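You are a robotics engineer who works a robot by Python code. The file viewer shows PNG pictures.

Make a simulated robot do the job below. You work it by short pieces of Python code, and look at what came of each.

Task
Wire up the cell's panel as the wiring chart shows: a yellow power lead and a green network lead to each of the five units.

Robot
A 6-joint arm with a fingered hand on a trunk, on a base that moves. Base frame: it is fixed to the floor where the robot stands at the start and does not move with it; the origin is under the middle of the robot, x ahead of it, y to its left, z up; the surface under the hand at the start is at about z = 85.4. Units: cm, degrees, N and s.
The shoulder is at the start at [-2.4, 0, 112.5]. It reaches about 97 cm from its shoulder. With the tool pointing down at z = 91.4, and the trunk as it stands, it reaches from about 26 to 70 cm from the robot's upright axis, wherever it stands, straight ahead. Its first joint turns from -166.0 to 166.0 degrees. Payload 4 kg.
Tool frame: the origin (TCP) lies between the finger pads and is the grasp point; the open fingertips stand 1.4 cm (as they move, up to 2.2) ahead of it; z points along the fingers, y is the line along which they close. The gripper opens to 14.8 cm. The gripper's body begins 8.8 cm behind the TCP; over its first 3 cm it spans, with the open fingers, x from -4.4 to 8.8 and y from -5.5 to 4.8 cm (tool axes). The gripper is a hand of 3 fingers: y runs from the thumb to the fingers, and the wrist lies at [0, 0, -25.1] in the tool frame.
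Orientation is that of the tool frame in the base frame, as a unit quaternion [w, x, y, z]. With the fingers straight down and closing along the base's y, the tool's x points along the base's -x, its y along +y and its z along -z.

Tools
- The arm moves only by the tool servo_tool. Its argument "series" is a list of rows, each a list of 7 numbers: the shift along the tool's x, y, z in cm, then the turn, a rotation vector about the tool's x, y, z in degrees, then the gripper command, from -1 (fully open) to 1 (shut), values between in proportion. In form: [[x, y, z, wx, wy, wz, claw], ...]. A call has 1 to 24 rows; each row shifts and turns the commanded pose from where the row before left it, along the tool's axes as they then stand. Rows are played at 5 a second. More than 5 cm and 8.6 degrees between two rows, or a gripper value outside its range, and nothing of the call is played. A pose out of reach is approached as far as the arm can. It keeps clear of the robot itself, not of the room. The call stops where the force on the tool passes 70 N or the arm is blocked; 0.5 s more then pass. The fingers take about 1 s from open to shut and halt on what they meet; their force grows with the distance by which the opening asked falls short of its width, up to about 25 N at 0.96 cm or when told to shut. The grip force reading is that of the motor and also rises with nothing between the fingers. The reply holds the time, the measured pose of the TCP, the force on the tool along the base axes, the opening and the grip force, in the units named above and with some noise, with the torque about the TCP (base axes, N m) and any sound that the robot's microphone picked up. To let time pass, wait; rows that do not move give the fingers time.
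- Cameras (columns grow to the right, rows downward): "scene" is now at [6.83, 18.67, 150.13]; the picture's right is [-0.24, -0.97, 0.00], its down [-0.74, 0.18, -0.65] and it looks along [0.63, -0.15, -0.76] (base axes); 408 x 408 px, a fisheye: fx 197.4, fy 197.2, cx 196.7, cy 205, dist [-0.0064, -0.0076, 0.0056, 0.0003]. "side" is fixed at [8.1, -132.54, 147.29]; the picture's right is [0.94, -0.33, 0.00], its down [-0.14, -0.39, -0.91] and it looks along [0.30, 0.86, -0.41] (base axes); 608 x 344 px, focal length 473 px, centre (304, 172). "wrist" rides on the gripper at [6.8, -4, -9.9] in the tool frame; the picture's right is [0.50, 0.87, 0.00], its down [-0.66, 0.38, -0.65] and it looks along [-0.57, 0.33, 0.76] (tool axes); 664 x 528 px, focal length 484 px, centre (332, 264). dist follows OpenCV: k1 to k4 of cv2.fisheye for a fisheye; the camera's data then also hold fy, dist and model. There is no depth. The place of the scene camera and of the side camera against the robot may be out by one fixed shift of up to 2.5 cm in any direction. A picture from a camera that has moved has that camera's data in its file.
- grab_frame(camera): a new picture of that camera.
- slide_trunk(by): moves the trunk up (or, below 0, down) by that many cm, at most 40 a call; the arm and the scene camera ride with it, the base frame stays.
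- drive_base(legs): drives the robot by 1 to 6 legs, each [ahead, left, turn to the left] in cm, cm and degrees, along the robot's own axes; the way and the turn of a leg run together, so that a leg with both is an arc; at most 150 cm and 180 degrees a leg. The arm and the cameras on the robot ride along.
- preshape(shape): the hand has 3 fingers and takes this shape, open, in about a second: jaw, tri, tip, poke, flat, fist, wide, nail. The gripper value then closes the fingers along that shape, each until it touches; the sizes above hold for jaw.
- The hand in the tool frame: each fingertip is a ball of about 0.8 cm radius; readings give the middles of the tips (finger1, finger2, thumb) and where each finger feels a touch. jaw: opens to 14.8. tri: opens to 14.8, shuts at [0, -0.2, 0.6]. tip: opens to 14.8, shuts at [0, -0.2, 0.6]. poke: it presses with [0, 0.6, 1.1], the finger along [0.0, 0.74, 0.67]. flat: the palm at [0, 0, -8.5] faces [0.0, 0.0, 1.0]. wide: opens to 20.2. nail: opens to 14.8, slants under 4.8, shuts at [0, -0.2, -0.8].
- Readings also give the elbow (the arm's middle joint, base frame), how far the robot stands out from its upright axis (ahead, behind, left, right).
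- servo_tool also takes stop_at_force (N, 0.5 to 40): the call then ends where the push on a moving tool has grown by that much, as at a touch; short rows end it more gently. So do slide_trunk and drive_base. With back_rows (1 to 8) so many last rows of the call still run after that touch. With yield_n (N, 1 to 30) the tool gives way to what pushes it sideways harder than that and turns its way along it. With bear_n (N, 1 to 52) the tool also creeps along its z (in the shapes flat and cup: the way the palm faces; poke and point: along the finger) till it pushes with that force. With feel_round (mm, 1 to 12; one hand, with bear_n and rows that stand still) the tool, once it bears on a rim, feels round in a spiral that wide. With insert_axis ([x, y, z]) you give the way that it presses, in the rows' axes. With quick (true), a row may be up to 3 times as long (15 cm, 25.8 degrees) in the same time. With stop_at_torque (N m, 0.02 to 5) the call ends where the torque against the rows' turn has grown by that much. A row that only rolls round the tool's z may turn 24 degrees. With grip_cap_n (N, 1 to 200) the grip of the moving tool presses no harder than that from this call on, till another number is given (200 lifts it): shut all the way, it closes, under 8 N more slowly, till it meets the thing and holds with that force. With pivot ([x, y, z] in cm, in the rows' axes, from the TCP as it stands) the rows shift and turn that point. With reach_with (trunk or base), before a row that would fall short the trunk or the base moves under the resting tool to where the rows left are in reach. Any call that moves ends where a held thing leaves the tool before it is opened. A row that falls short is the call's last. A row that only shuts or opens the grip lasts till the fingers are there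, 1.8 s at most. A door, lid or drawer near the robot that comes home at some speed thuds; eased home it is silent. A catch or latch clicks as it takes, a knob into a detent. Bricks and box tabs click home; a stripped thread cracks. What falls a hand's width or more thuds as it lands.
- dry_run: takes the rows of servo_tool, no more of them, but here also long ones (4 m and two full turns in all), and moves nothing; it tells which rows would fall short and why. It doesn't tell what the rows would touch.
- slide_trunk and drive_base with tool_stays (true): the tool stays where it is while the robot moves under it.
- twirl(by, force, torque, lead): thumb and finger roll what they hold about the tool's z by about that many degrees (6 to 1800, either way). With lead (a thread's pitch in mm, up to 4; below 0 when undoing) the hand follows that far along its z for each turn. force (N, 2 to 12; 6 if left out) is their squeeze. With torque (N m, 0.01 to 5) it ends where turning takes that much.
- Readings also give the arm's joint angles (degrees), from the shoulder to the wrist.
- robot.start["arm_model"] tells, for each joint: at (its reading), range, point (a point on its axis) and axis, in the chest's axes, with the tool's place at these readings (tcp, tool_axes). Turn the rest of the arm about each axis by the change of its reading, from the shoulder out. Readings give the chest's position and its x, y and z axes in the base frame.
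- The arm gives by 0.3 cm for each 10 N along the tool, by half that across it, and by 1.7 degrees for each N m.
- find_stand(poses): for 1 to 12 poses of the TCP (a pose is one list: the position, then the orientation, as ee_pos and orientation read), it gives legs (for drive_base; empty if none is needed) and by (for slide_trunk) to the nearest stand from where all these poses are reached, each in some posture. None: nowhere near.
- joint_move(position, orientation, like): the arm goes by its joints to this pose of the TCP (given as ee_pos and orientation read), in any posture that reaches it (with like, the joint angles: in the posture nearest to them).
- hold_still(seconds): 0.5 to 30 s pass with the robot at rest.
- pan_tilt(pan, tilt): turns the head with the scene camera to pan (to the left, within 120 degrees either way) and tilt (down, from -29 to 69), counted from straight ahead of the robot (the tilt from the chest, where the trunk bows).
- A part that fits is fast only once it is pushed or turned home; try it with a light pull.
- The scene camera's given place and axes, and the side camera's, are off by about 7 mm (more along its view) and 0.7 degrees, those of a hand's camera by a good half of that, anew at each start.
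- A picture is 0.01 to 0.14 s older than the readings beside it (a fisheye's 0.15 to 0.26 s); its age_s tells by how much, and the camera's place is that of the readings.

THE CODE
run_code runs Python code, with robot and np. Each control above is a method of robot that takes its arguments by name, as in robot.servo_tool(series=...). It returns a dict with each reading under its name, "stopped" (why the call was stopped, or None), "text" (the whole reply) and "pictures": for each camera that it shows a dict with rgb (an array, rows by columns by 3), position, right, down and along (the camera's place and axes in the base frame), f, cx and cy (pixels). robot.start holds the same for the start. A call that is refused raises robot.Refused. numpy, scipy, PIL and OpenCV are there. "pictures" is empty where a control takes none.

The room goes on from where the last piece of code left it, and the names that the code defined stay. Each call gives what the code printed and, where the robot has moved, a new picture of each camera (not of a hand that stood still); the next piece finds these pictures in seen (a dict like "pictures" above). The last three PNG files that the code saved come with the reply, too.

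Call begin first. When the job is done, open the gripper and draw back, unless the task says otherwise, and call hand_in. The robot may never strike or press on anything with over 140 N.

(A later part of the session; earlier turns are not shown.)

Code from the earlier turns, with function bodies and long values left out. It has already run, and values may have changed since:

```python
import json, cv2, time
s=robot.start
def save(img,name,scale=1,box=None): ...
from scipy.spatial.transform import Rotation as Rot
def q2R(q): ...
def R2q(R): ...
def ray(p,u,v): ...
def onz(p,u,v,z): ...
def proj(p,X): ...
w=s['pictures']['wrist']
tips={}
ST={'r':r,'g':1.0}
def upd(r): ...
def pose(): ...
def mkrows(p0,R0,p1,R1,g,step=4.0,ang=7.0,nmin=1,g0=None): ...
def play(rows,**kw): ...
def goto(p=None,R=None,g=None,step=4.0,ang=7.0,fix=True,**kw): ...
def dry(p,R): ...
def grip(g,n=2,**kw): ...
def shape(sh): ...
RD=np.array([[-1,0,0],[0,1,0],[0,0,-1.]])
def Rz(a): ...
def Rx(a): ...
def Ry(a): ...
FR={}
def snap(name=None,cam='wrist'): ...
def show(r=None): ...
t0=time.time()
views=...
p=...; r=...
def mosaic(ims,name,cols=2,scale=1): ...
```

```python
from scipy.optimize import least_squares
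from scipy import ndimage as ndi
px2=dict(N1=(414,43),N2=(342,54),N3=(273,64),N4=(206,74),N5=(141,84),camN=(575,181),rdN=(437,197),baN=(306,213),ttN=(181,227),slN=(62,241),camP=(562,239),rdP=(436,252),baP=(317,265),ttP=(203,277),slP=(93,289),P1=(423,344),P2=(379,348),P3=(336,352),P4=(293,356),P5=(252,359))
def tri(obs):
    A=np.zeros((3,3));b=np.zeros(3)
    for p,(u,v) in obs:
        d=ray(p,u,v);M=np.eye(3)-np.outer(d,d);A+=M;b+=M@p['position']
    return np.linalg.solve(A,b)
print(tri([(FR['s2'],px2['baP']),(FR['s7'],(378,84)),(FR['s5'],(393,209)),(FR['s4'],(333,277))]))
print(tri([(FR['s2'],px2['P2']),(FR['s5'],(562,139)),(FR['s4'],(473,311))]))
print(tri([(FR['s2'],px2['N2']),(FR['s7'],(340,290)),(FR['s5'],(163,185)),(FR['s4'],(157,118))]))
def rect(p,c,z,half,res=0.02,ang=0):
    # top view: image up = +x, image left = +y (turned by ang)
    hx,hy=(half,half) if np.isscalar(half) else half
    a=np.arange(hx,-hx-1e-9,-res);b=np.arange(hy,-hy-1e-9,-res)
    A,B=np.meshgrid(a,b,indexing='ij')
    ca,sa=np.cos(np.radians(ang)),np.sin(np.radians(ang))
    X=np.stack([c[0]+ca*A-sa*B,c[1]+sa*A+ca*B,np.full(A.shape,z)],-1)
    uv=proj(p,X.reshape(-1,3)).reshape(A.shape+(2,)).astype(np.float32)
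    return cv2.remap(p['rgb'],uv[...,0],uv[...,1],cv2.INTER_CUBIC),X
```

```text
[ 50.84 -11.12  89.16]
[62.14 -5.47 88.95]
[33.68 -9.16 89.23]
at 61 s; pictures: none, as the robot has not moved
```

```python
SK0={k:onz(FR['s2'],*v,89.1) for k,v in px2.items()}
def findsock(p,k,c):
    uv=proj(p,c)[0]
    if not(15<uv[0]<649 and 15<uv[1]<513) or (c-p['position'])@p['along']<1: return None
    im,X=rect(p,c,c[2],1.6,0.02,ang=8)
    f=im.astype(float)
    if 'N' in k: sc=f[...,1]-f[...,0]   # green
    else: sc=f[...,0]-f[...,2]
    hi=np.percentile(sc,75)
    if hi<25: return None
    m=sc<hi*0.5
    lab,n=ndi.label(m); best=None
    for i in range(1,n+1):
        ys,xs=np.nonzero(lab==i)
        if ys.min()==0 or xs.min()==0 or ys.max()==m.shape[0]-1 or xs.max()==m.shape[1]-1: continue
        area=len(ys)*0.0004
        ok=(1.2<area<2.6) if 'N' in k else (0.25<area<1.0)
        if ok:
            cc=X[ys,xs].mean(0); d=np.linalg.norm(cc-c)
            if d<0.9 and (best is None or d<best[0]): best=(d,cc,area,(ys.max()-ys.min())*0.02,(xs.max()-xs.min())*0.02)
    return best
OBS=[]
for n in ['s0','s1','s2','s3','s4','s5','s6','s7']:
    o=[]
    for k,c in SK0.items():
        b=findsock(FR[n],k,c)
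        if b: OBS.append((n,k,proj(FR[n],b[1])[0])); o.append((k,round(b[3],2),round(b[4],2)))
    print(n,o)
keys=list(SK0)
CAM0=np.array([6.8,-4,-9.9])
def camR(p): return np.stack([p['right'],p['down'],p['along']],1)
def corr(p,x,mode):
    Rc=camR(p)
    Rn=Rc@Rot.from_rotvec(x[3:6]).as_matrix()
    if mode=='cam': pos=p['position']+Rc@x[:3]
    else: pos=p['ee']+p['Ree']@CAM0+Rc@x[:3]
    q=dict(p); q.update(position=pos,right=Rn[:,0],down=Rn[:,1],along=Rn[:,2],f=p['f']*(1+x[6])); return q
for mode in ['cam','ee']:
    def res(x):
        C={n:corr(FR[n],x,mode) for n in set(o[0] for o in OBS)}
        return np.concatenate([proj(C[n],x[7+3*keys.index(k):10+3*keys.index(k)])[0]-uv for n,k,uv in OBS]+[[x[6]*300]])
    x0=np.concatenate([np.zeros(7)]+[SK0[k] for k in keys])
    sol=least_squares(res,x0,loss='soft_l1')
    print(mode,np.sqrt(np.mean(sol.fun**2)),sol.x[:3],np.degrees(sol.x[3:6]),sol.x[6])
    if mode=='cam': solc=sol
for i,k in enumerate(keys): print(k,solc.x[7+3*i:10+3*i],sol.x[7+3*i:10+3*i])
```

```text
s0 [('N1', np.float64(1.44), np.float64(1.1)), ('N2', np.float64(1.42), np.float64(1.08)), ('N3', np.float64(1.42), np.float64(1.06)), ('camN', np.float64(1.3), np.float64(0.98)), ('rdN', np.float64(1.34), np.float64(1.0)), ('baN', np.float64(1.36), np.float64(1.02)), ('ttN', np.float64(1.38), np.float64(1.02)), ('camP', np.float64(0.66), np.float64(0.64)), ('rdP', np.float64(0.7), np.float64(0.68)), ('baP', np.float64(0.7), np.float64(0.68)), ('ttP', np.float64(0.72), np.float64(0.7)), ('P1', np.float64(0.7), np.float64(0.66)), ('P2', np.float64(0.7), np.float64(0.68)), ('P3', np.float64(0.68), np.float64(0.66)), ('P4', np.float64(0.7), np.float64(0.66)), ('P5', np.float64(0.68), np.float64(0.66))]
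s1 [('N1', np.float64(1.42), np.float64(1.06)), ('N2', np.float64(1.44), np.float64(1.06)), ('camN', np.float64(1.36), np.float64(1.02)), ('rdN', np.float64(1.38), np.float64(1.04)), ('baN', np.float64(1.4), np.float64(1.04)), ('ttN', np.float64(1.4), np.float64(1.04)), ('camP', np.float64(0.7), np.float64(0.7)), ('rdP', np.float64(0.72), np.float64(0.72)), ('baP', np.float64(0.74), np.float64(0.74)), ('ttP', np.float64(0.76), np.float64(0.74)), ('P1', np.float64(0.72), np.float64(0.7)), ('P2', np.float64(0.72), np.float64(0.68)), ('P3', np.float64(0.72), np.float64(0.68)), ('P4', np.float64(0.72), np.float64(0.7)), ('P5', np.float64(0.72), np.float64(0.7))]
s2 [('N1', np.float64(1.42), np.float64(1.06)), ('N2', np.float64(1.42), np.float64(1.06)), ('N3', np.float64(1.42), np.float64(1.06)), ('N4', np.float64(1.44), np.float64(1.08)), ('N5', np.float64(1.42), np.float64(1.06)), ('camN', np.float64(1.36), np.float64(1.04)), ('rdN', np.float64(1.36), np.float64(1.04)), ('baN', np.float64(1.36), np.float64(1.02)), ('ttN', np.float64(1.36), np.float64(1.02)), ('slN', np.float64(1.34), np.float64(1.0)), ('camP', np.float64(0.72), np.float64(0.7)), ('rdP', np.float64(0.72), np.float64(0.72)), ('baP', np.float64(0.72), np.float64(0.7)), ('ttP', np.float64(0.72), np.float64(0.68)), ('slP', np.float64(0.7), np.float64(0.7)), ('P1', np.float64(0.7), np.float64(0.66)), ('P2', np.float64(0.68), np.float64(0.66)), ('P3', np.float64(0.7), np.float64(0.66)), ('P4', np.float64(0.68), np.float64(0.66)), ('P5', np.float64(0.7), np.float64(0.64))]
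s3 [('N1', np.float64(1.46), np.float64(1.12)), ('N2', np.float64(1.42), np.float64(1.06)), ('N3', np.float64(1.42), np.float64(1.08)), ('N4', np.float64(1.44), np.float64(1.06)), ('rdN', np.float64(1.34), np.float64(0.98)), ('baN', np.float64(1.4), np.float64(1.04)), ('ttN', np.float64(1.4), np.float64(1.06)), ('camP', np.float64(0.6), np.float64(0.62)), ('rdP', np.float64(0.7), np.float64(0.7)), ('baP', np.float64(0.76), np.float64(0.74)), ('ttP', np.float64(0.78), np.float64(0.76)), ('P1', np.float64(0.7), np.float64(0.7)), ('P2', np.float64(0.72), np.float64(0.72)), ('P3', np.float64(0.76), np.float64(0.72)), ('P4', np.float64(0.78), np.float64(0.74)), ('P5', np.float64(0.78), np.float64(0.74))]
s4 [('N1', np.float64(1.44), np.float64(1.06)), ('N2', np.float64(1.44), np.float64(1.08)), ('N3', np.float64(1.44), np.float64(1.08)), ('N4', np.float64(1.44), np.float64(1.1)), ('N5', np.float64(1.44), np.float64(1.1)), ('rdN', np.float64(1.42), np.float64(1.04)), ('baN', np.float64(1.36), np.float64(1.0)), ('ttN', np.float64(1.34), np.float64(0.96)), ('camP', np.float64(0.78), np.float64(0.76)), ('rdP', np.float64(0.78), np.float64(0.76)), ('baP', np.float64(0.72), np.float64(0.7)), ('ttP', np.float64(0.66), np.float64(0.66)), ('slP', np.float64(0.58), np.float64(0.58)), ('P1', np.float64(0.74), np.float64(0.72)), ('P2', np.float64(0.72), np.float64(0.72)), ('P3', np.float64(0.7), np.float64(0.7)), ('P4', np.float64(0.7), np.float64(0.68)), ('P5', np.float64(0.68), np.float64(0.68))]
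s5 [('N1', np.float64(1.46), np.float64(1.1)), ('N2', np.float64(1.44), np.float64(1.08)), ('N3', np.float64(1.44), np.float64(1.1)), ('N4', np.float64(1.46), np.float64(1.1)), ('N5', np.float64(1.44), np.float64(1.08)), ('rdN', np.float64(1.44), np.float64(1.06)), ('baN', np.float64(1.4), np.float64(1.02)), ('ttN', np.float64(1.38), np.float64(1.02)), ('rdP', np.float64(0.78), np.float64(0.76)), ('baP', np.float64(0.74), np.float64(0.74)), ('ttP', np.float64(0.66), np.float64(0.68)), ('slP', np.float64(0.58), np.float64(0.6)), ('P1', np.float64(0.78), np.float64(0.76)), ('P2', np.float64(0.76), np.float64(0.74)), ('P3', np.float64(0.76), np.float64(0.74)), ('P4', np.float64(0.74), np.float64(0.74)), ('P5', np.float64(0.72), np.float64(0.7))]
s6 [('N1', np.float64(1.5), np.float64(1.1)), ('N2', np.float64(1.5), np.float64(1.12)), ('N3', np.float64(1.46), np.float64(1.12)), ('N4', np.float64(1.42), np.float64(1.08)), ('N5', np.float64(1.38), np.float64(1.06)), ('rdN', np.float64(1.44), np.float64(1.06)), ('baN', np.float64(1.42), np.float64(1.06)), ('ttN', np.float64(1.34), np.float64(1.0)), ('slN', np.float64(1.32), np.float64(1.0)), ('rdP', np.float64(0.78), np.float64(0.76)), ('baP', np.float64(0.76), np.float64(0.74)), ('ttP', np.float64(0.74), np.float64(0.74)), ('slP', np.float64(0.72), np.float64(0.72)), ('P4', np.float64(0.78), np.float64(0.76))]
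s7 [('N1', np.float64(1.4), np.float64(1.06)), ('N2', np.float64(1.44), np.float64(1.08)), ('N3', np.float64(1.52), np.float64(1.12)), ('N4', np.float64(1.5), np.float64(1.12)), ('N5', np.float64(1.48), np.float64(1.1)), ('camN', np.float64(1.38), np.float64(1.02)), ('rdN', np.float64(1.36), np.float64(1.04)), ('baN', np.float64(1.42), np.float64(1.08)), ('ttN', np.float64(1.4), np.float64(1.04)), ('camP', np.float64(0.78), np.float64(0.74)), ('rdP', np.float64(0.76), np.float64(0.76)), ('baP', np.float64(0.78), np.float64(0.78)), ('ttP', np.float64(0.78), np.float64(0.74))]
cam 0.5985895900697225 [  0.59  13.69 -16.94] [-0.48 -0.8   1.02] -0.0007343718162356747
ee 0.8354357465421232 [  0.7   19.7  -23.29] [-0.28 -0.88  1.06] -0.0028543318863575107
N1 [ 32.96  -4.52 110.25] [ 33.18  -4.44 119.31]
N2 [ 33.46  -8.94 110.25] [ 33.67  -8.8  119.31]
N3 [ 33.97 -13.36 110.26] [ 34.15 -13.16 119.31]
N4 [ 34.47 -17.78 110.25] [ 34.63 -17.55 119.27]
N5 [ 34.99 -22.17 110.29] [ 35.13 -22.04 119.16]
camN [ 43.2    8.46 110.32] [ 43.32   8.38 119.25]
rdN [ 44.41  -1.76 110.25] [ 44.48  -1.75 119.3 ]
baN [ 45.57 -12.01 110.26] [ 45.63 -11.85 119.3 ]
ttN [ 46.74 -22.25 110.26] [ 46.79 -21.95 119.3 ]
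slN [ 47.96 -32.55 110.17] [ 47.97 -32.38 119.07]
camP [ 48.71   9.12 110.33] [ 48.78   8.98 119.34]
rdP [ 49.93  -1.11 110.27] [ 49.93  -1.13 119.31]
baP [ 51.09 -11.36 110.26] [ 51.09 -11.23 119.3 ]
ttP [ 52.26 -21.6  110.26] [ 52.25 -21.33 119.3 ]
slP [ 53.5  -31.91 110.23] [ 53.44 -31.72 119.12]
P1 [ 62.17  -1.14 110.24] [ 61.88  -1.15 119.37]
P2 [ 62.65  -5.57 110.25] [ 62.38  -5.52 119.37]
P3 [ 63.13 -10.   110.26] [ 62.87  -9.87 119.36]
P4 [ 63.63 -14.4  110.24] [ 63.44 -14.24 119.31]
P5 [ 64.07 -18.82 110.29] [ 63.86 -18.58 119.36]
at 61 s; pictures: none, as the robot has not moved
```

```python
RCT=np.mean([FR[n]['Ree'].T@camR(FR[n]) for n in FR],0); U,_,Vt=np.linalg.svd(RCT); RCT=U@Vt
print(RCT)
def campose(tgt,dist,az=0,tilt=0):
    # camera looks at tgt; image-up = azimuth az; tilt>0: view leans toward az
    Rc=np.array([[0,-1,0],[-1,0,0],[0,0,-1.]]).T
    Rc=Rz(az)@Ry(-tilt)@Rc
    pc=np.array(tgt,float)-Rc[:,2]*dist
    Rt=Rc@RCT.T
    return pc-Rt@CAM0,Rt
def look(name,tgt,dist,az=0,tilt=0):
    p,R=campose(tgt,dist,az,tilt)
    r=goto(p,R); upd(robot.hold_still(seconds=0.5)); 
    print(name,ST['r']['ee_pos'],ST['r']['joint angles'])
    return snap(name)
for a in [([46,-8,89],30,0,0),([42,-8,89],28,0,15),([48,5,89],28,50,0),([42,-20,89],28,-50,0)]:
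    p,R=campose(*a); print(p,R[:,2]); print(dry(p,R))
```

```text
[[ 0.5  -0.66 -0.57]
 [ 0.87  0.38  0.33]
 [ 0.   -0.65  0.76]]
[ 46.5   -8.07 106.35] [ 0.65 -0.   -0.76]
every row is in reach
fingertips at the last pose, as now bent (base frame): [[50.0, -15.2, 108.7], [40.7, -8.0, 100.6], [50.0, -1.0, 108.7]]
[ 38.51  -8.07 103.96] [ 0.83 -0.   -0.56]
would fall short: row 3 (row 3: joint 3 at its end (1 is at the shoulder); short by 2.6 cm and 9.0 degrees; the last pose is in reach with the trunk moved by -15.0 cm; with reach_with the robot looks for a place from which the rows are in reach)
fingertips at the last pose, as now bent (base frame): [[41.3, -15.1, 107.1], [34.4, -8.0, 96.9], [41.3, -0.9, 107.1]]
[ 48.37   5.34 104.35] [ 0.42  0.5  -0.76]
every row is in reach
fingertips at the last pose, as now bent (base frame): [[56.1, 3.4, 106.7], [44.7, 0.9, 98.6], [45.3, 12.6, 106.6]]
[ 42.27 -20.43 104.35] [ 0.42 -0.5  -0.76]
would fall short: row 3 (row 3: joint 6 at its end (1 is at the shoulder); short by 4.5 cm and 17.0 degrees; another posture of the arm reaches the last pose; with reach_with the robot looks for a place from which the rows are in reach)
fingertips at the last pose, as now bent (base frame): [[39.0, -27.6, 106.7], [38.5, -15.9, 98.6], [49.9, -18.5, 106.7]]
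at 61 s; pictures: scene, wrist, side
```

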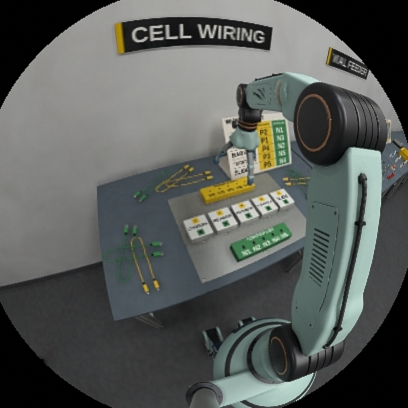

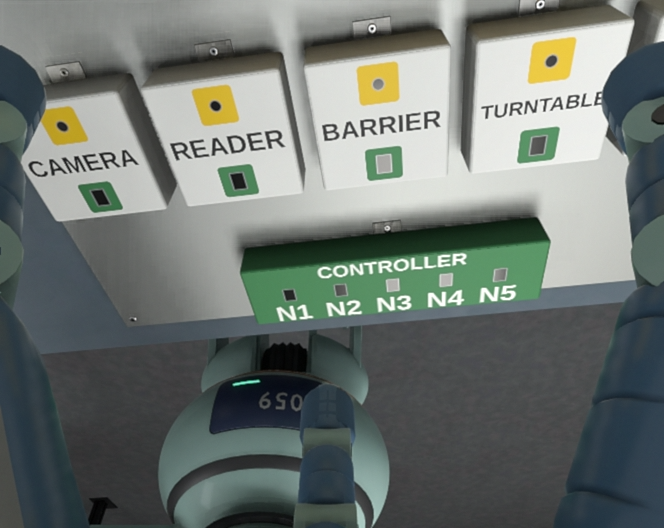

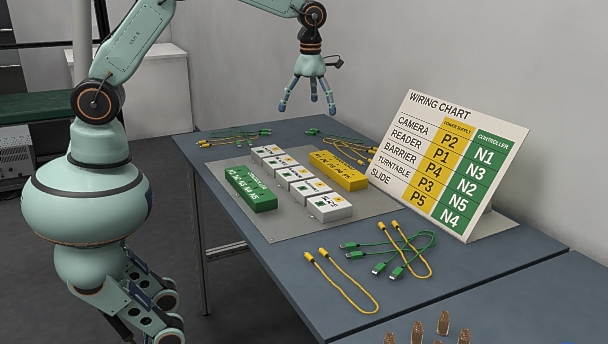

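```python
look('t1',[46,-8,89],30,0,0)
look('t2',[55,-12,89],27,-20,-10)
look('t3',[44,-22,89],28,-15,-10)
look('t4',[48,5,89],28,50,0)
look('t5',[44,-4,89],28,110,0)
look('t6',[40,-8,89],24,70,-15)
mosaic([FR['t%d'%i]['rgb'] for i in range(1,7)],'a.png',2)
for n in ['t%d'%i for i in range(1,7)]:
    for k,c in SK0.items():
        b=findsock(FR[n],k,c)
        if b: OBS.append((n,k,proj(FR[n],b[1])[0]))
for mode in ['ee','cam']:
    def res(x):
        C={n:corr(FR[n],x,mode) for n in set(o[0] for o in OBS)}
        return np.concatenate([proj(C[n],x[7+3*keys.index(k):10+3*keys.index(k)])[0]-uv for n,k,uv in OBS]+[[x[6]*300]])
    x0=np.concatenate([np.zeros(7)]+[SK0[k] for k in keys])
    sol=least_squares(res,x0,loss='soft_l1')
    print(mode,np.sqrt(np.mean(sol.fun**2)),sol.x[:3],np.degrees(sol.x[3:6]),sol.x[6])
for i,k in enumerate(keys): print(k,sol.x[7+3*i:10+3*i])
e=sol.fun[:-1].reshape(-1,2)
for n in FR:
    ii=[i for i,o in enumerate(OBS) if o[0]==n]; print(n,len(ii),e[ii].mean(0),e[ii].std(0),FR[n]['Ree'].T@(FR[n]['position']-FR[n]['ee']))
```

```text
t1 [46.57, -7.94, 106.42] [14.7, -0.4, 0.0, 132.9, 90.7, 10.9, 19.5]
t2 [57.88, -13.27, 102.89] [10.6, 19.5, 0.0, 103.8, -12.3, 19.2, 141.0]
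goto err 0.3562646368108958 0.21138496392172498
t3 [46.86, -22.69, 104.23] [29.2, 10.1, 0.0, 117.6, 34.1, 18.6, 76.8]
t4 [48.65, 5.15, 104.35] [10.7, 11.3, 0.0, 120.2, 67.2, 39.5, 6.0]
t5 [43.64, -3.51, 104.24] [20.9, 28.5, 0.0, 91.0, 32.6, 84.4, -24.0]
t6 [41.3, -4.73, 99.95] [21.4, 14.2, 0.0, 117.5, 39.2, 49.3, 0.3]
ee 1.025832532643254 [ 0.37 -0.15 -0.08] [-0.08 -0.18  0.15] -0.0064556268139787975
cam 0.8142256868891269 [ 0.33 -0.32 -0.31] [-0.31 -0.25  0.2 ] -0.0015154743709726766
N1 [32.99 -4.74 88.8 ]
N2 [33.57 -9.1  88.8 ]
N3 [ 34.17 -13.47  88.8 ]
N4 [ 34.74 -17.87  88.72]
N5 [ 35.33 -22.17  88.81]
camN [42.91  8.33 88.76]
rdN [44.28 -1.82 88.75]
baN [ 45.62 -11.94  88.77]
ttN [ 46.97 -22.07  88.76]
slN [ 48.34 -32.17  88.68]
camP [48.38  9.06 88.77]
rdP [49.74 -1.09 88.77]
baP [ 51.09 -11.2   88.78]
ttP [ 52.43 -21.33  88.74]
slP [ 53.8  -31.42  88.77]
P1 [61.8  -0.9  88.73]
P2 [62.38 -5.27 88.72]
P3 [62.94 -9.66 88.75]
P4 [ 63.54 -14.01  88.71]
P5 [ 64.1  -18.39  88.73]
s0 16 [-0.12 -0.1 ] [0.18 0.11] [ 6.92 -4.19 -9.87]
s1 15 [-0.75  0.55] [0.27 0.34] [  6.89  -4.05 -10.03]
s2 20 [0.77 0.34] [0.35 0.23] [ 6.81 -3.95 -9.89]
s3 16 [-0.17  1.19] [0.14 0.47] [ 6.99 -4.   -9.78]
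s4 18 [-0.21 -0.43] [0.27 0.28] [ 6.8  -4.02 -9.93]
s5 17 [-0.61 -1.41] [0.4  0.22] [  6.86  -3.81 -10.06]
s6 14 [0.07 0.83] [0.16 0.26] [ 6.71 -3.87 -9.96]
s7 13 [ 1.74 -1.17] [0.4  0.57] [  6.74  -3.84 -10.03]
t1 13 [-0.27  0.29] [0.15 0.14] [ 6.84 -3.79 -9.96]
t2 11 [-0.07  0.  ] [0.24 0.36] [ 6.84 -3.82 -9.96]
t3 10 [ 1.48 -0.24] [0.54 0.43] [  6.92  -3.83 -10.06]
t4 6 [1.06 0.29] [0.33 0.28] [ 6.8  -3.98 -9.99]
t5 9 [-1.25 -0.16] [0.25 0.33] [ 6.88 -3.88 -9.94]
t6 8 [-0.04 -0.56] [0.35 0.3 ] [  6.71  -4.04 -10.11]
at 75 s; pictures: scene, wrist, side, a.png
```

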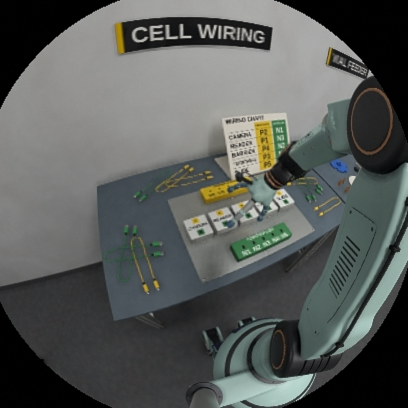

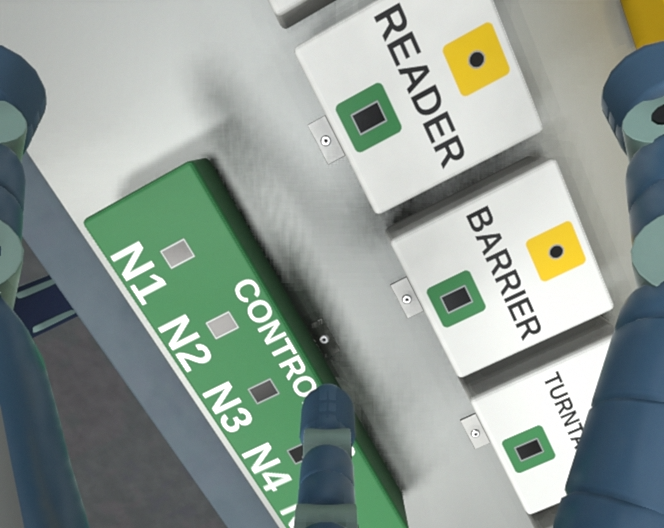

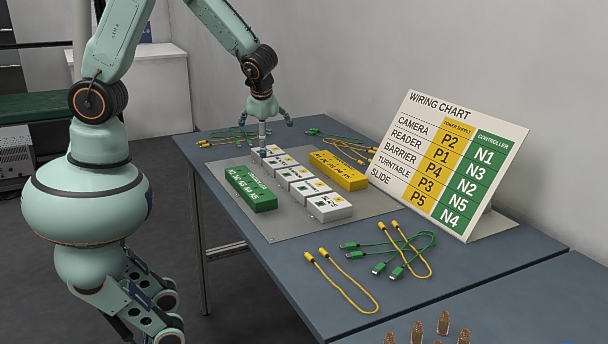

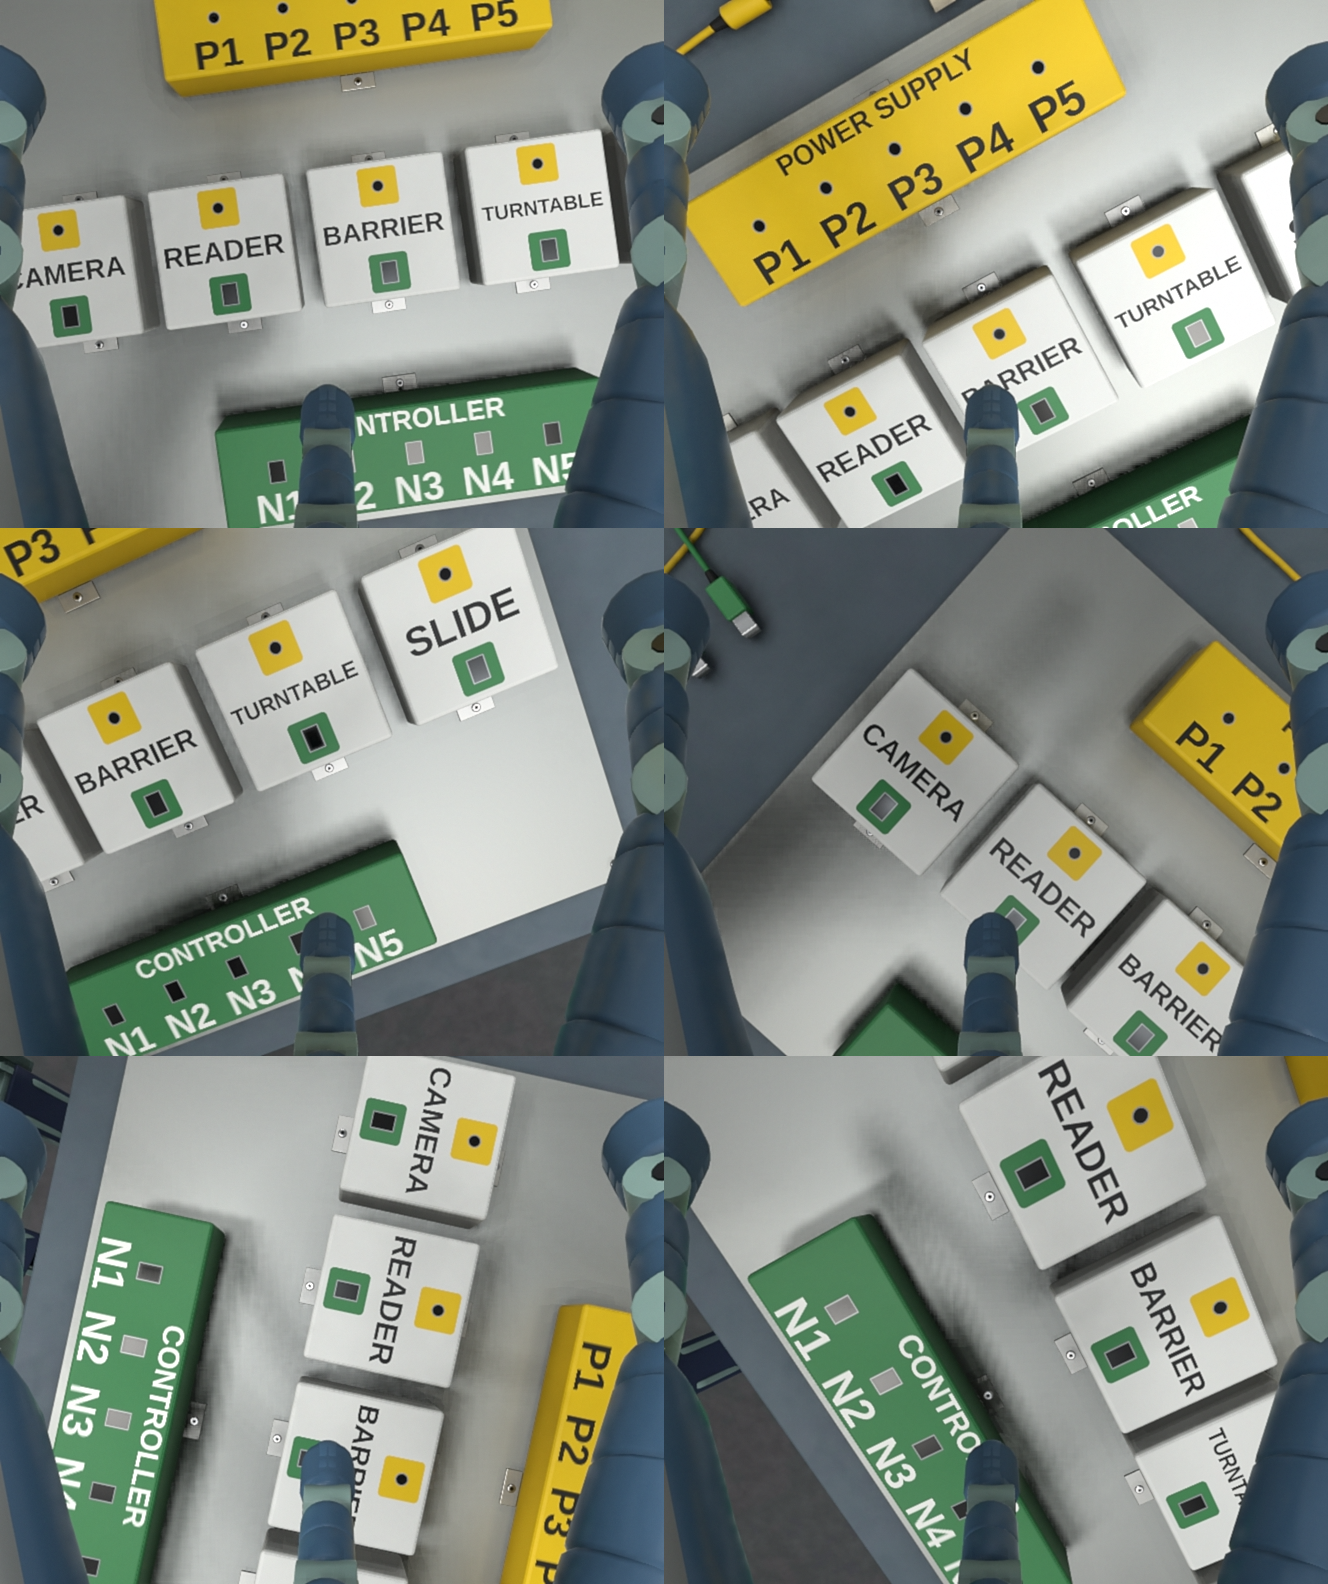

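```python
XC=sol.x[:7].copy()
SK={k:sol.x[7+3*i:10+3*i].copy() for i,k in enumerate(keys)}
for k in SK: SK[k][2]=88.76
_snap=snap
def snap(name=None,cam='wrist'):
    p=_snap(None,cam)
    if cam=='wrist':
        raw=p; p=corr(p,XC,'cam'); p['raw']=raw
    if name: FR[name]=p
    return p
for n in list(FR): 
    raw=FR[n]; FR[n]=corr(raw,XC,'cam'); FR[n]['raw']=raw
PA=np.degrees(np.arctan2(*(SK['slN']-SK['camN'])[[0,1]]*[1,-1])); print(PA)
print(onz(FR['s5'],277,430,86),onz(FR['s5'],447,405,86),onz(FR['s5'],380,468,86),onz(FR['s6'],508,395,86))
p0,R0=pose(); goto(p0+[0,0,6])
look('r1',[44,-48,86],34,-20,0)
im,X=rect(FR['r1'],[46,-50],85.9,(20,20),0.04); save(im,'a.png')
```

```text
7.641338111163503
[ 38.96 -49.33  86.  ] [ 60.86 -43.19  86.  ] [ 53.53 -60.06  86.  ] [ 39.13 -48.76  86.  ]
r1 [44.61, -48.01, 107.26] [55.1, 26.1, 0.0, 94.2, 58.1, 31.9, 42.5]
at 80 s; pictures: scene, wrist, side, a.png
```

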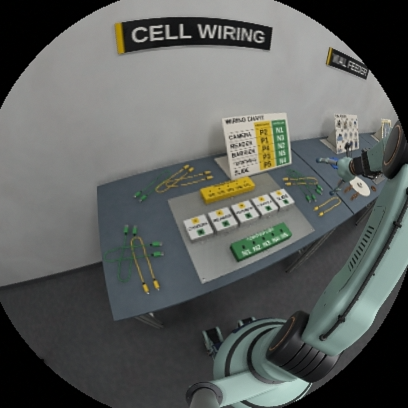

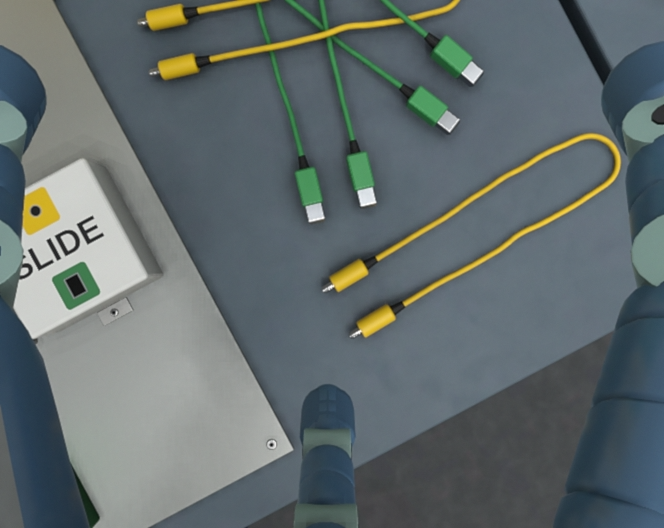

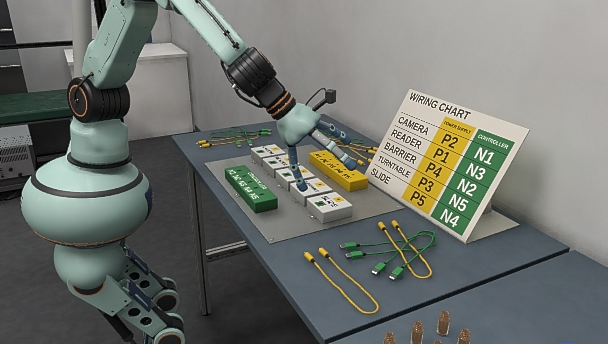

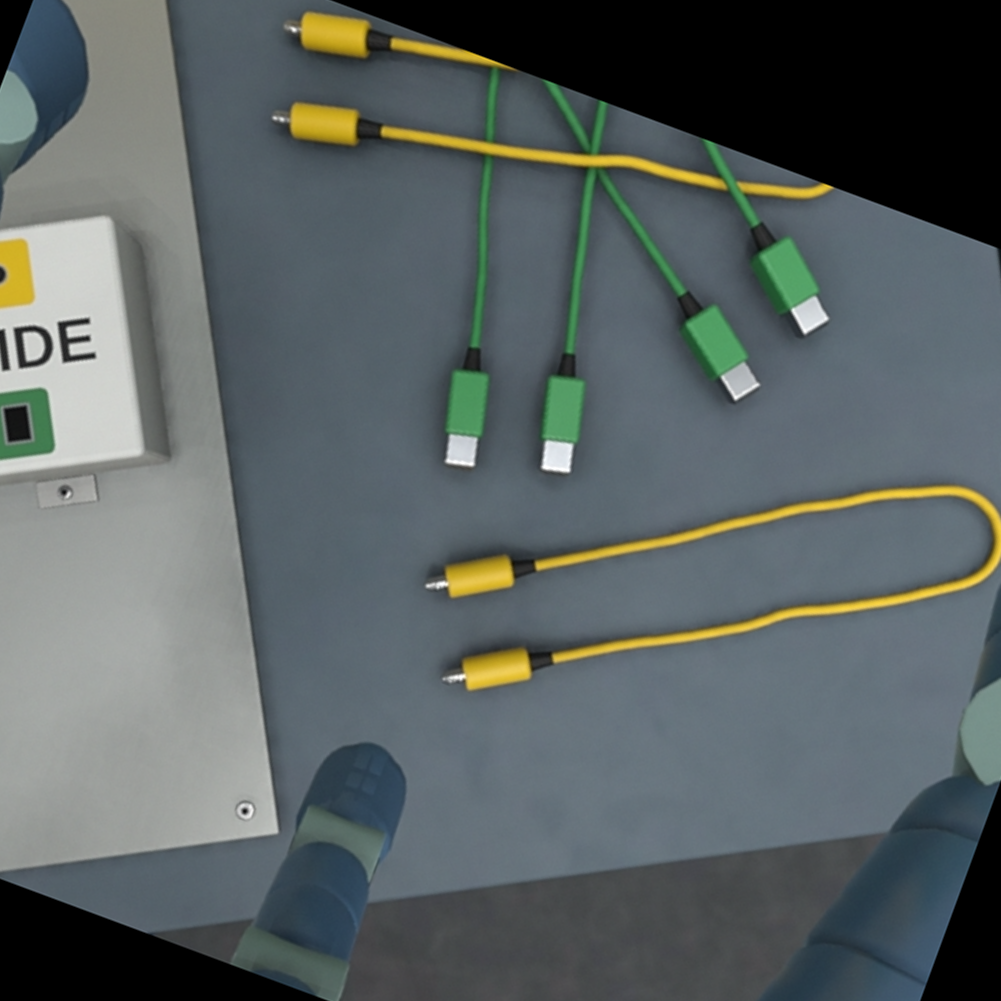

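```python
goto([30,-58,118],Rz(-200)@RD)
ims=[]
side=s['pictures']['side']
def sidecrop(c,half=16,res=0.05,p=None):
    p=p or snap(None,'side')
    d=np.array(c)-p['position']; ex=np.cross(d,[0,0,1.]); ex/=np.linalg.norm(ex); ey=np.cross(ex,d); ey/=np.linalg.norm(ey)
    a=np.arange(half,-half-1e-9,-res);b=np.arange(-half,half+1e-9,res)
    A,B=np.meshgrid(a,b,indexing='ij')
    X=np.array(c)+A[...,None]*ey+B[...,None]*ex
    uv=proj(p,X.reshape(-1,3)).reshape(A.shape+(2,)).astype(np.float32)
    return cv2.remap(p['rgb'],uv[...,0],uv[...,1],cv2.INTER_CUBIC)
# tool x along the view line's horizontal direction -> thumb in profile
c=np.array([30,-58,118.]); d=c-side['position']; d/=np.linalg.norm(d)
ex=np.cross(d,[0,0,1.]); ex/=np.linalg.norm(ex); ey=np.cross(ex,d)
Rt=np.stack([d,np.cross(-ey,d),-ey],1); print(Rt,np.linalg.det(Rt)); print(dry(c,Rt))
goto(c,Rt)
wr=[]
for sh in ['tip','nail','poke','flat']:
    shape(sh); grip(0.8 if sh in('tip','nail') else -1)
    ims.append(sidecrop(c+ey*6,12,0.04)); wr.append(snap()['rgb']); print(sh,ST['r']['fingertips'])
mosaic(ims,'a.png',2); mosaic(wr,'b.png',2)
```

```text
goto err 0.7403377607551809 2.7393082880629387
[[ 0.26  0.96 -0.1 ]
 [ 0.9  -0.28 -0.34]
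 [-0.35  0.   -0.94]] 1.0000000000000004
every row is in reach
fingertips at the last pose, as now bent (base frame): [[35.8, -53.1, 114.8], [32.1, -65.8, 119.7], [22.1, -56.0, 117.2]]
tip [[1.32, 0.73, 0.54], [-1.24, 0.73, 0.57], [-0.07, -1.51, 0.57]]
nail [[1.14, 0.75, -0.86], [-1.27, 0.7, -0.93], [0.03, -1.51, -0.7]]
poke [[1.78, 0.9, -3.19], [-1.58, 0.92, -3.29], [0.02, -0.01, 0.55]]
flat [[1.2, 1.18, 1.43], [-1.59, 0.85, 1.56], [-0.02, 3.41, -1.13]]
at 97 s; pictures: scene, wrist, side, a.png, b.png
```

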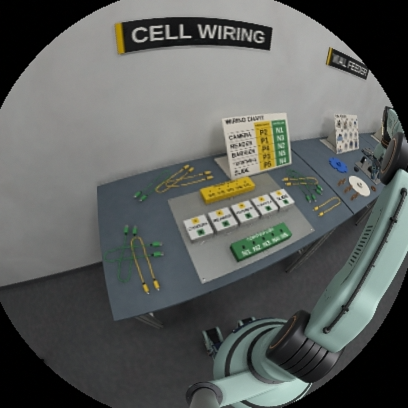

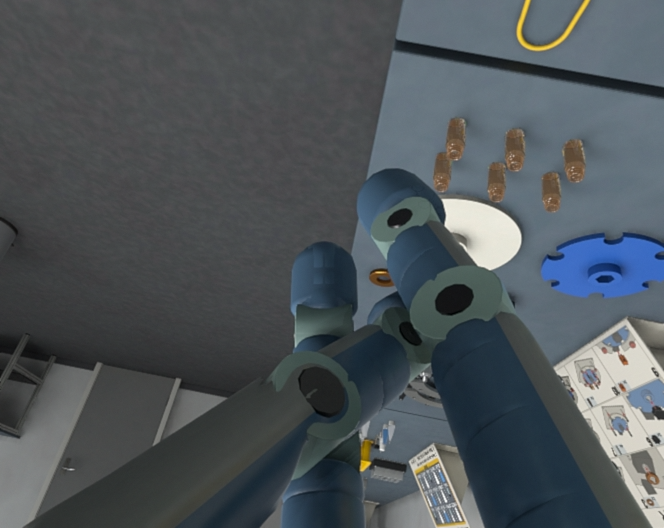

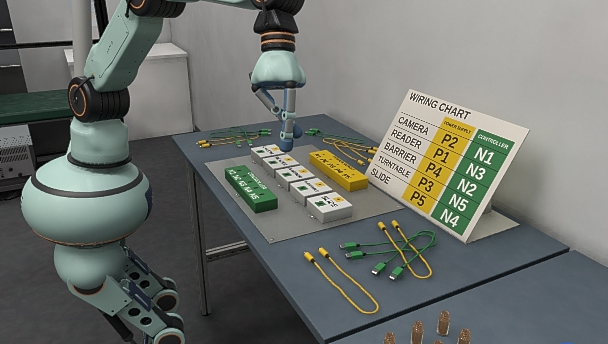

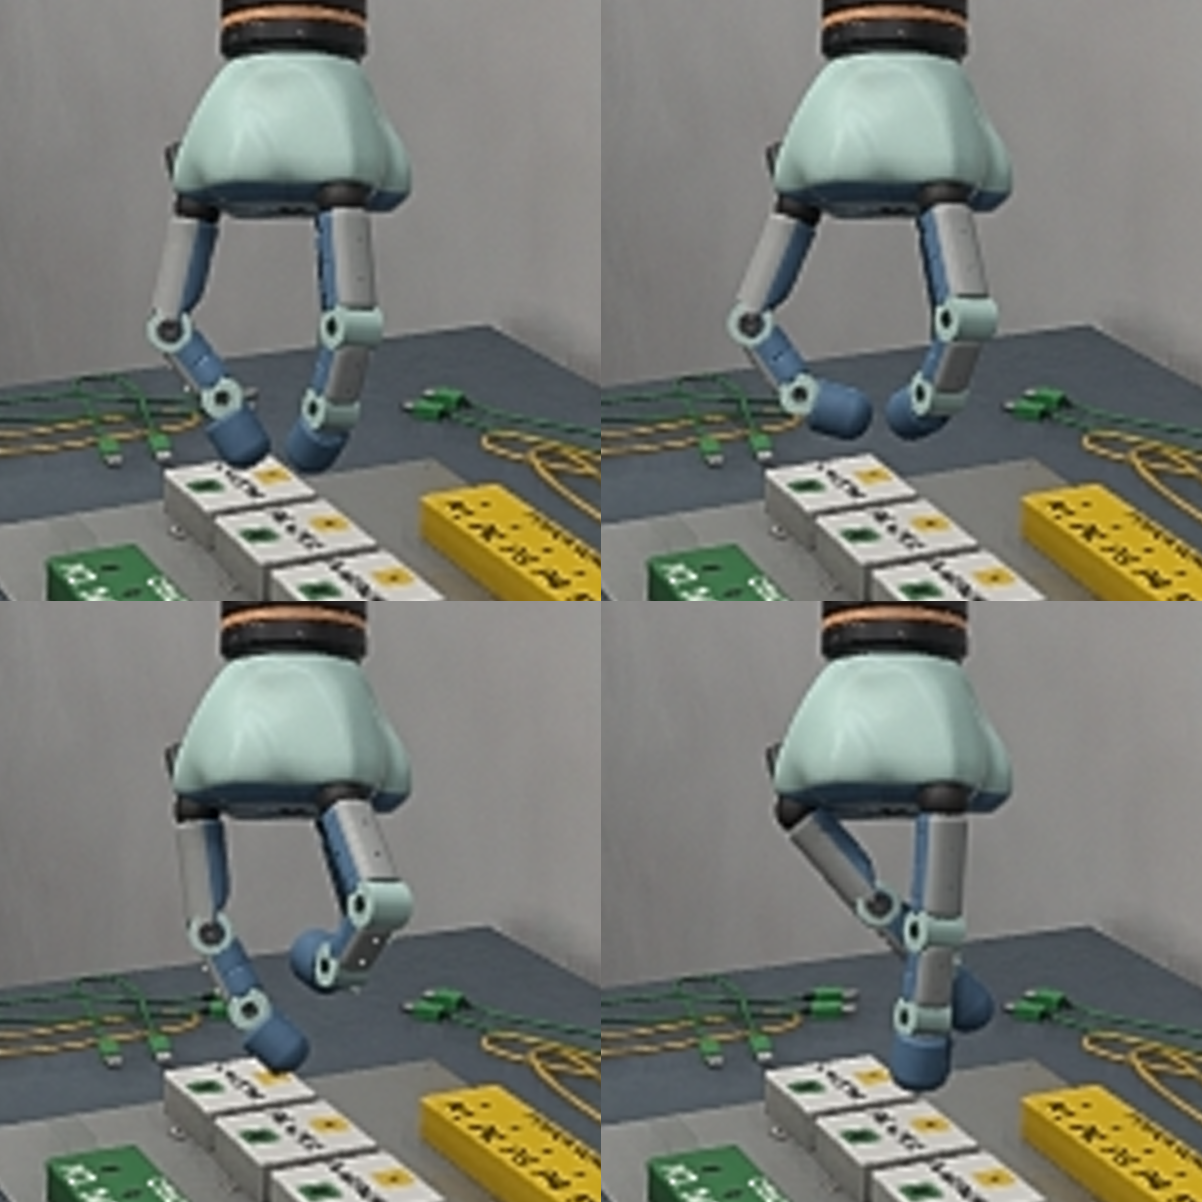

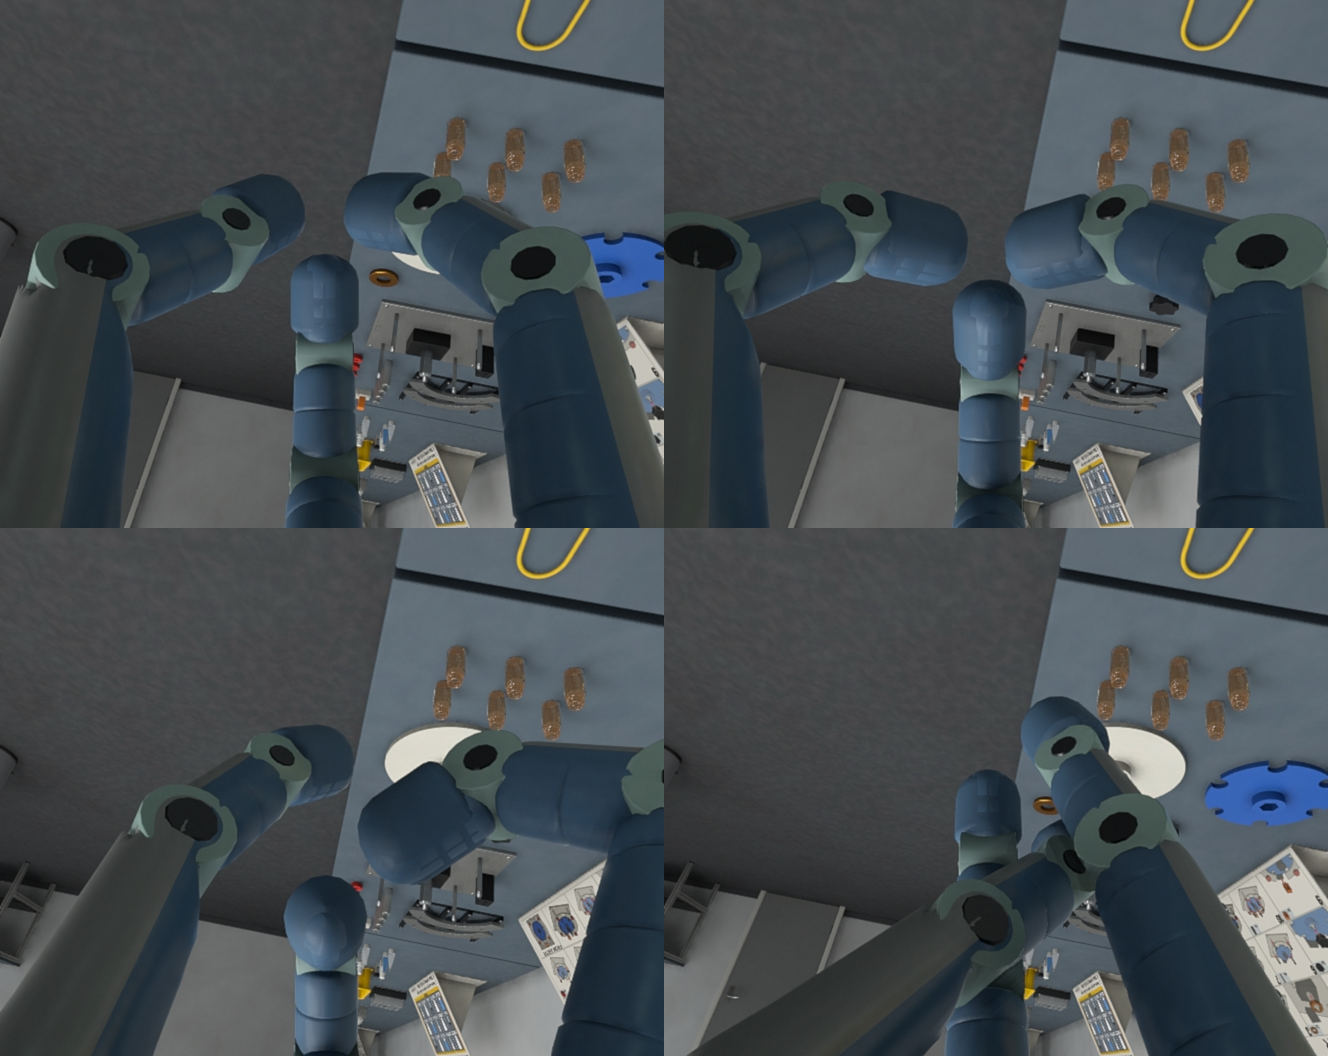

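```python
shape('tip')
sc=s['pictures']['scene']
print('leg foot side',onz(side,205,313,0),'wheel',onz(side,166,310,0),onz(side,170,340,5))
print('scene legs',onz(sc,163,327,0),onz(sc,287,272,0),onz(sc,357,225,0), 'wheels',onz(sc,213,328,10),onz(sc,245,319,10))
print('table corners',[onz(sc,u,v,85.4) for u,v in [(114,320),(97,186),(354,214)]],[onz(side,u,v,85.4) for u,v in [(170,136),(325,114),(569,249),(325,341)]])
print('chart',[onz(side,u,v,85.4) for u,v in [(365,177),(466,243),(519,225)]])
print('chart top',tri([(side,(410,89)),(sc,(223,118))]),tri([(side,(529,129)),(sc,(286,113))]))
upd(robot.pan_tilt(pan=-35,tilt=62))
p=snap('sc1','scene'); save(p['rgb'],'a.png',3)
print(ST['r']['text'])
```

```text
leg foot side [21.76 43.2   0.  ] wheel [ 5.11 51.18  0.  ] [ 5.32 25.65  5.  ]
scene legs [23.89 39.6   0.  ] [ 39.97 -68.3    0.  ] [  55.82 -188.09    0.  ] wheels [14.72  5.52 10.  ] [ 14.38 -17.4   10.  ]
table corners [array([18.51, 43.74, 85.4 ]), array([85.12, 53.07, 85.4 ]), array([ 34.39, -74.03,  85.4 ])] [array([16.13, 46.06, 85.4 ]), array([82.76, 52.71, 85.4 ]), array([ 97.63, -64.77,  85.4 ]), array([ 32.88, -73.09,  85.4 ])]
chart [array([ 70.26, -12.63,  85.4 ]), array([ 76.46, -54.63,  85.4 ]), array([ 94.49, -52.05,  85.4 ])]
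chart top [ 83.97 -12.21 112.55] [ 90.96 -52.49 112.09]
time: 99.1
ee_pos: [30.12, -58.08, 117.81]
orientation: [0.107, 0.788, 0.59, -0.143]
contact_force: [-0.3, 0.4, 0.1]
torque: [-0.06, -0.01, -0.01]
grip_width: 14.66
gripper_force: 0.2
shape: tip
fingertips: [[7.1, 4.07, 0.6], [-7.04, 4.07, 0.6], [0.02, -8.23, 0.65]]
joint angles: [58.2, 33.7, 0.0, 56.1, -9.4, 72.7, -39.1]
elbow: [14.1, -20.33, 139.86]
trunk travel left (down, up): [-27.5, 4.2]
robot x, y, heading: [-0.13, -0.23, 0.1]
stands out: [38.3, 27.7, 34.9, 67.1]
chest position: [-5.43, 0.04, 113.05]
chest axes: [[0.9913, 0.0, -0.1317], [0.0, 1.0, 0.0], [0.1317, 0.0, 0.9913]]
head pan, tilt: [-35.0, 62.0]
at 99 s; pictures: scene, wrist, side, a.png
```

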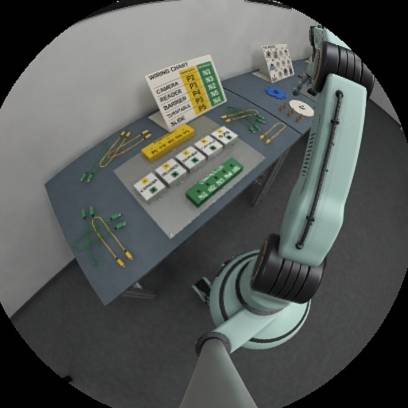

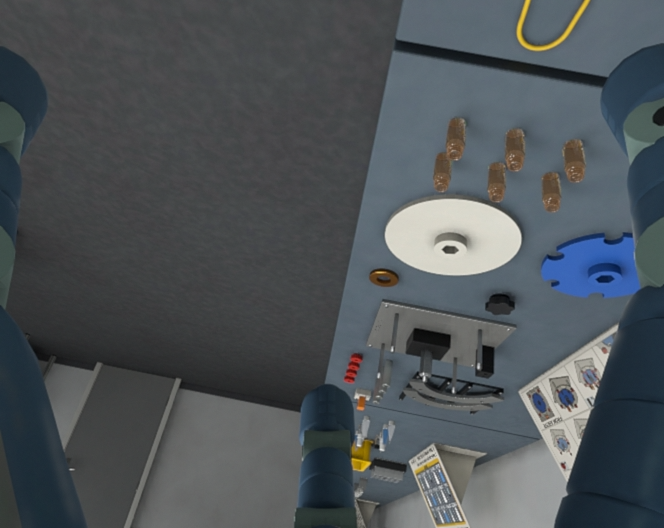

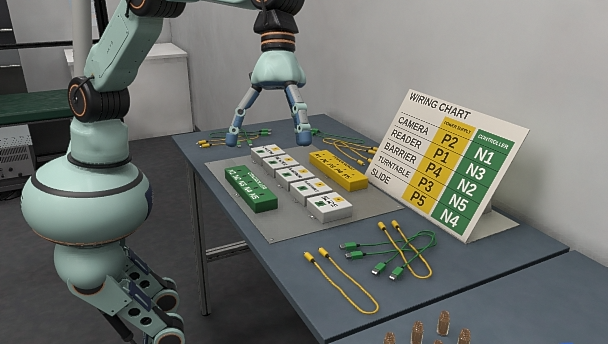

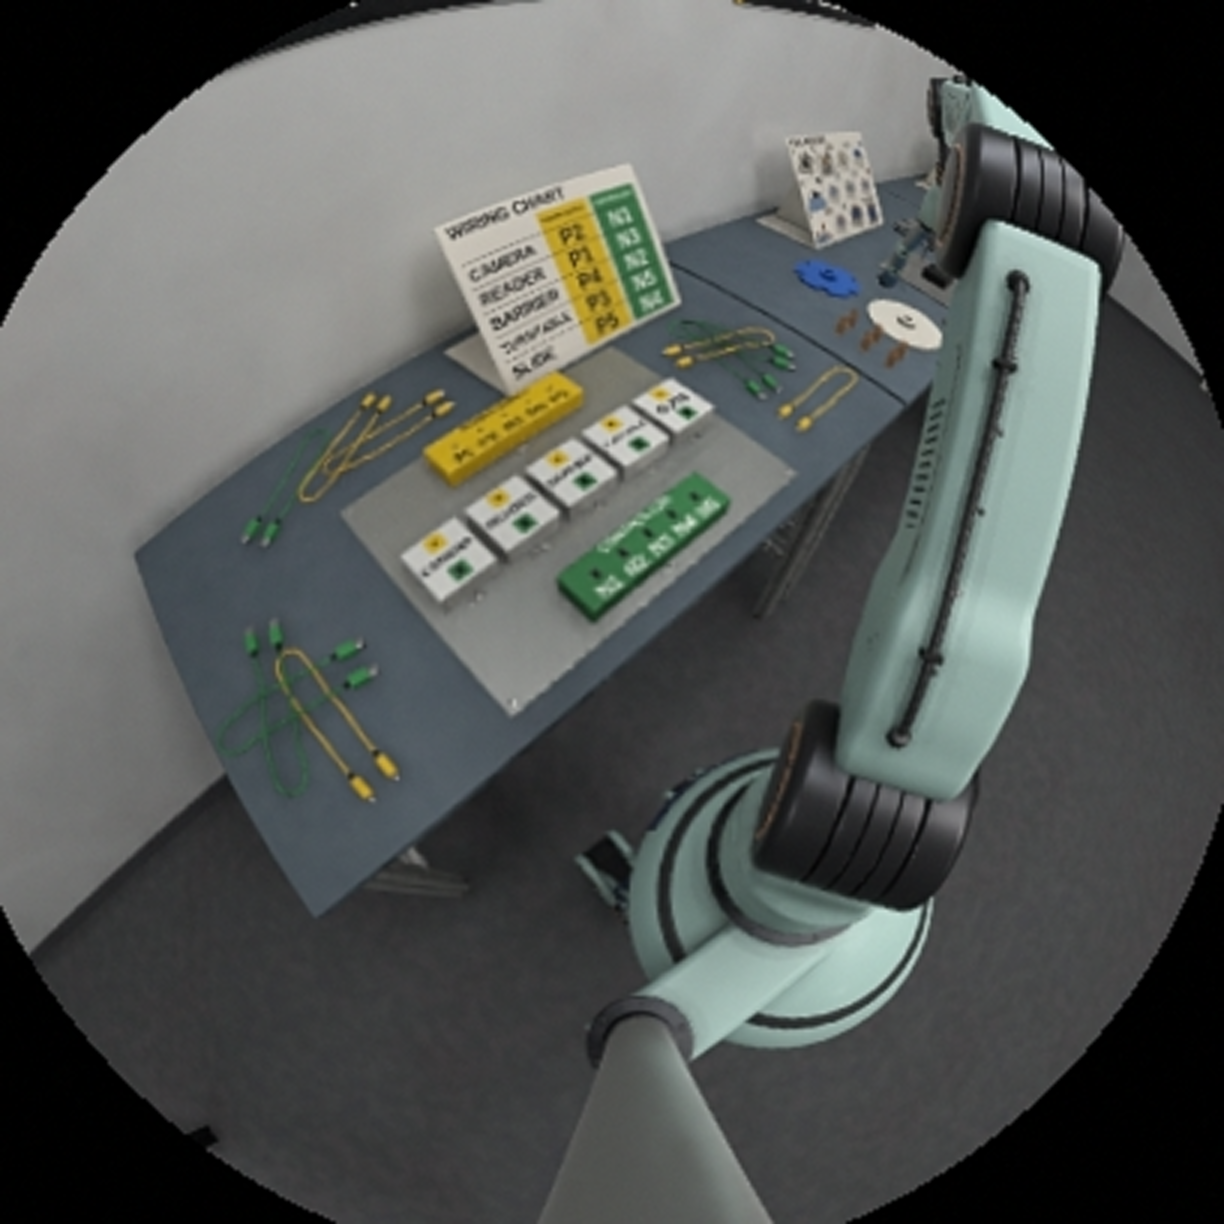

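```python
upd(robot.pan_tilt(pan=-14,tilt=50))
def safe_look(name,tgt,dist,az=0,tilt=0):
    p,R=campose(tgt,dist,az,tilt)
    t=dry(p,R)
    if 'every row' not in t: print(name,t.split('\n')[0]); return None
    return look(name,tgt,dist,az,tilt)
goto([42,-45,116],Rz(-200)@RD)
safe_look('r2',[58,-52,86],36,-30,0)
goto([45,-15,118],Rz(-200)@RD)
safe_look('b1',[72,10,86],38,30,10)
safe_look('l1',[38,30,86],36,50,-10)
ims=[]
for n,c in [('r2',[58,-52]),('b1',[73,12]),('l1',[38,32])]:
    if n in FR: save(rect(FR[n],c,85.9,(22,24),0.05)[0],n+'.png')
```

```text
r2 [58.46, -52.09, 109.35] [44.9, 41.8, 0.0, 60.6, 24.9, 34.0, 91.2]
goto err 0.3226967513496652 0.37398731539075225
b1 [68.9, 7.86, 110.96] [2.2, 25.0, 0.0, 89.9, 66.9, 27.2, 34.3]
goto err 0.4376415777446818 0.5388573100377702
l1 [40.85, 33.27, 109.27] [-36.3, 6.6, 0.0, 113.8, 7.7, 23.4, 98.6]
at 115 s; pictures: scene, wrist, side, r2.png, b1.png, l1.png
```

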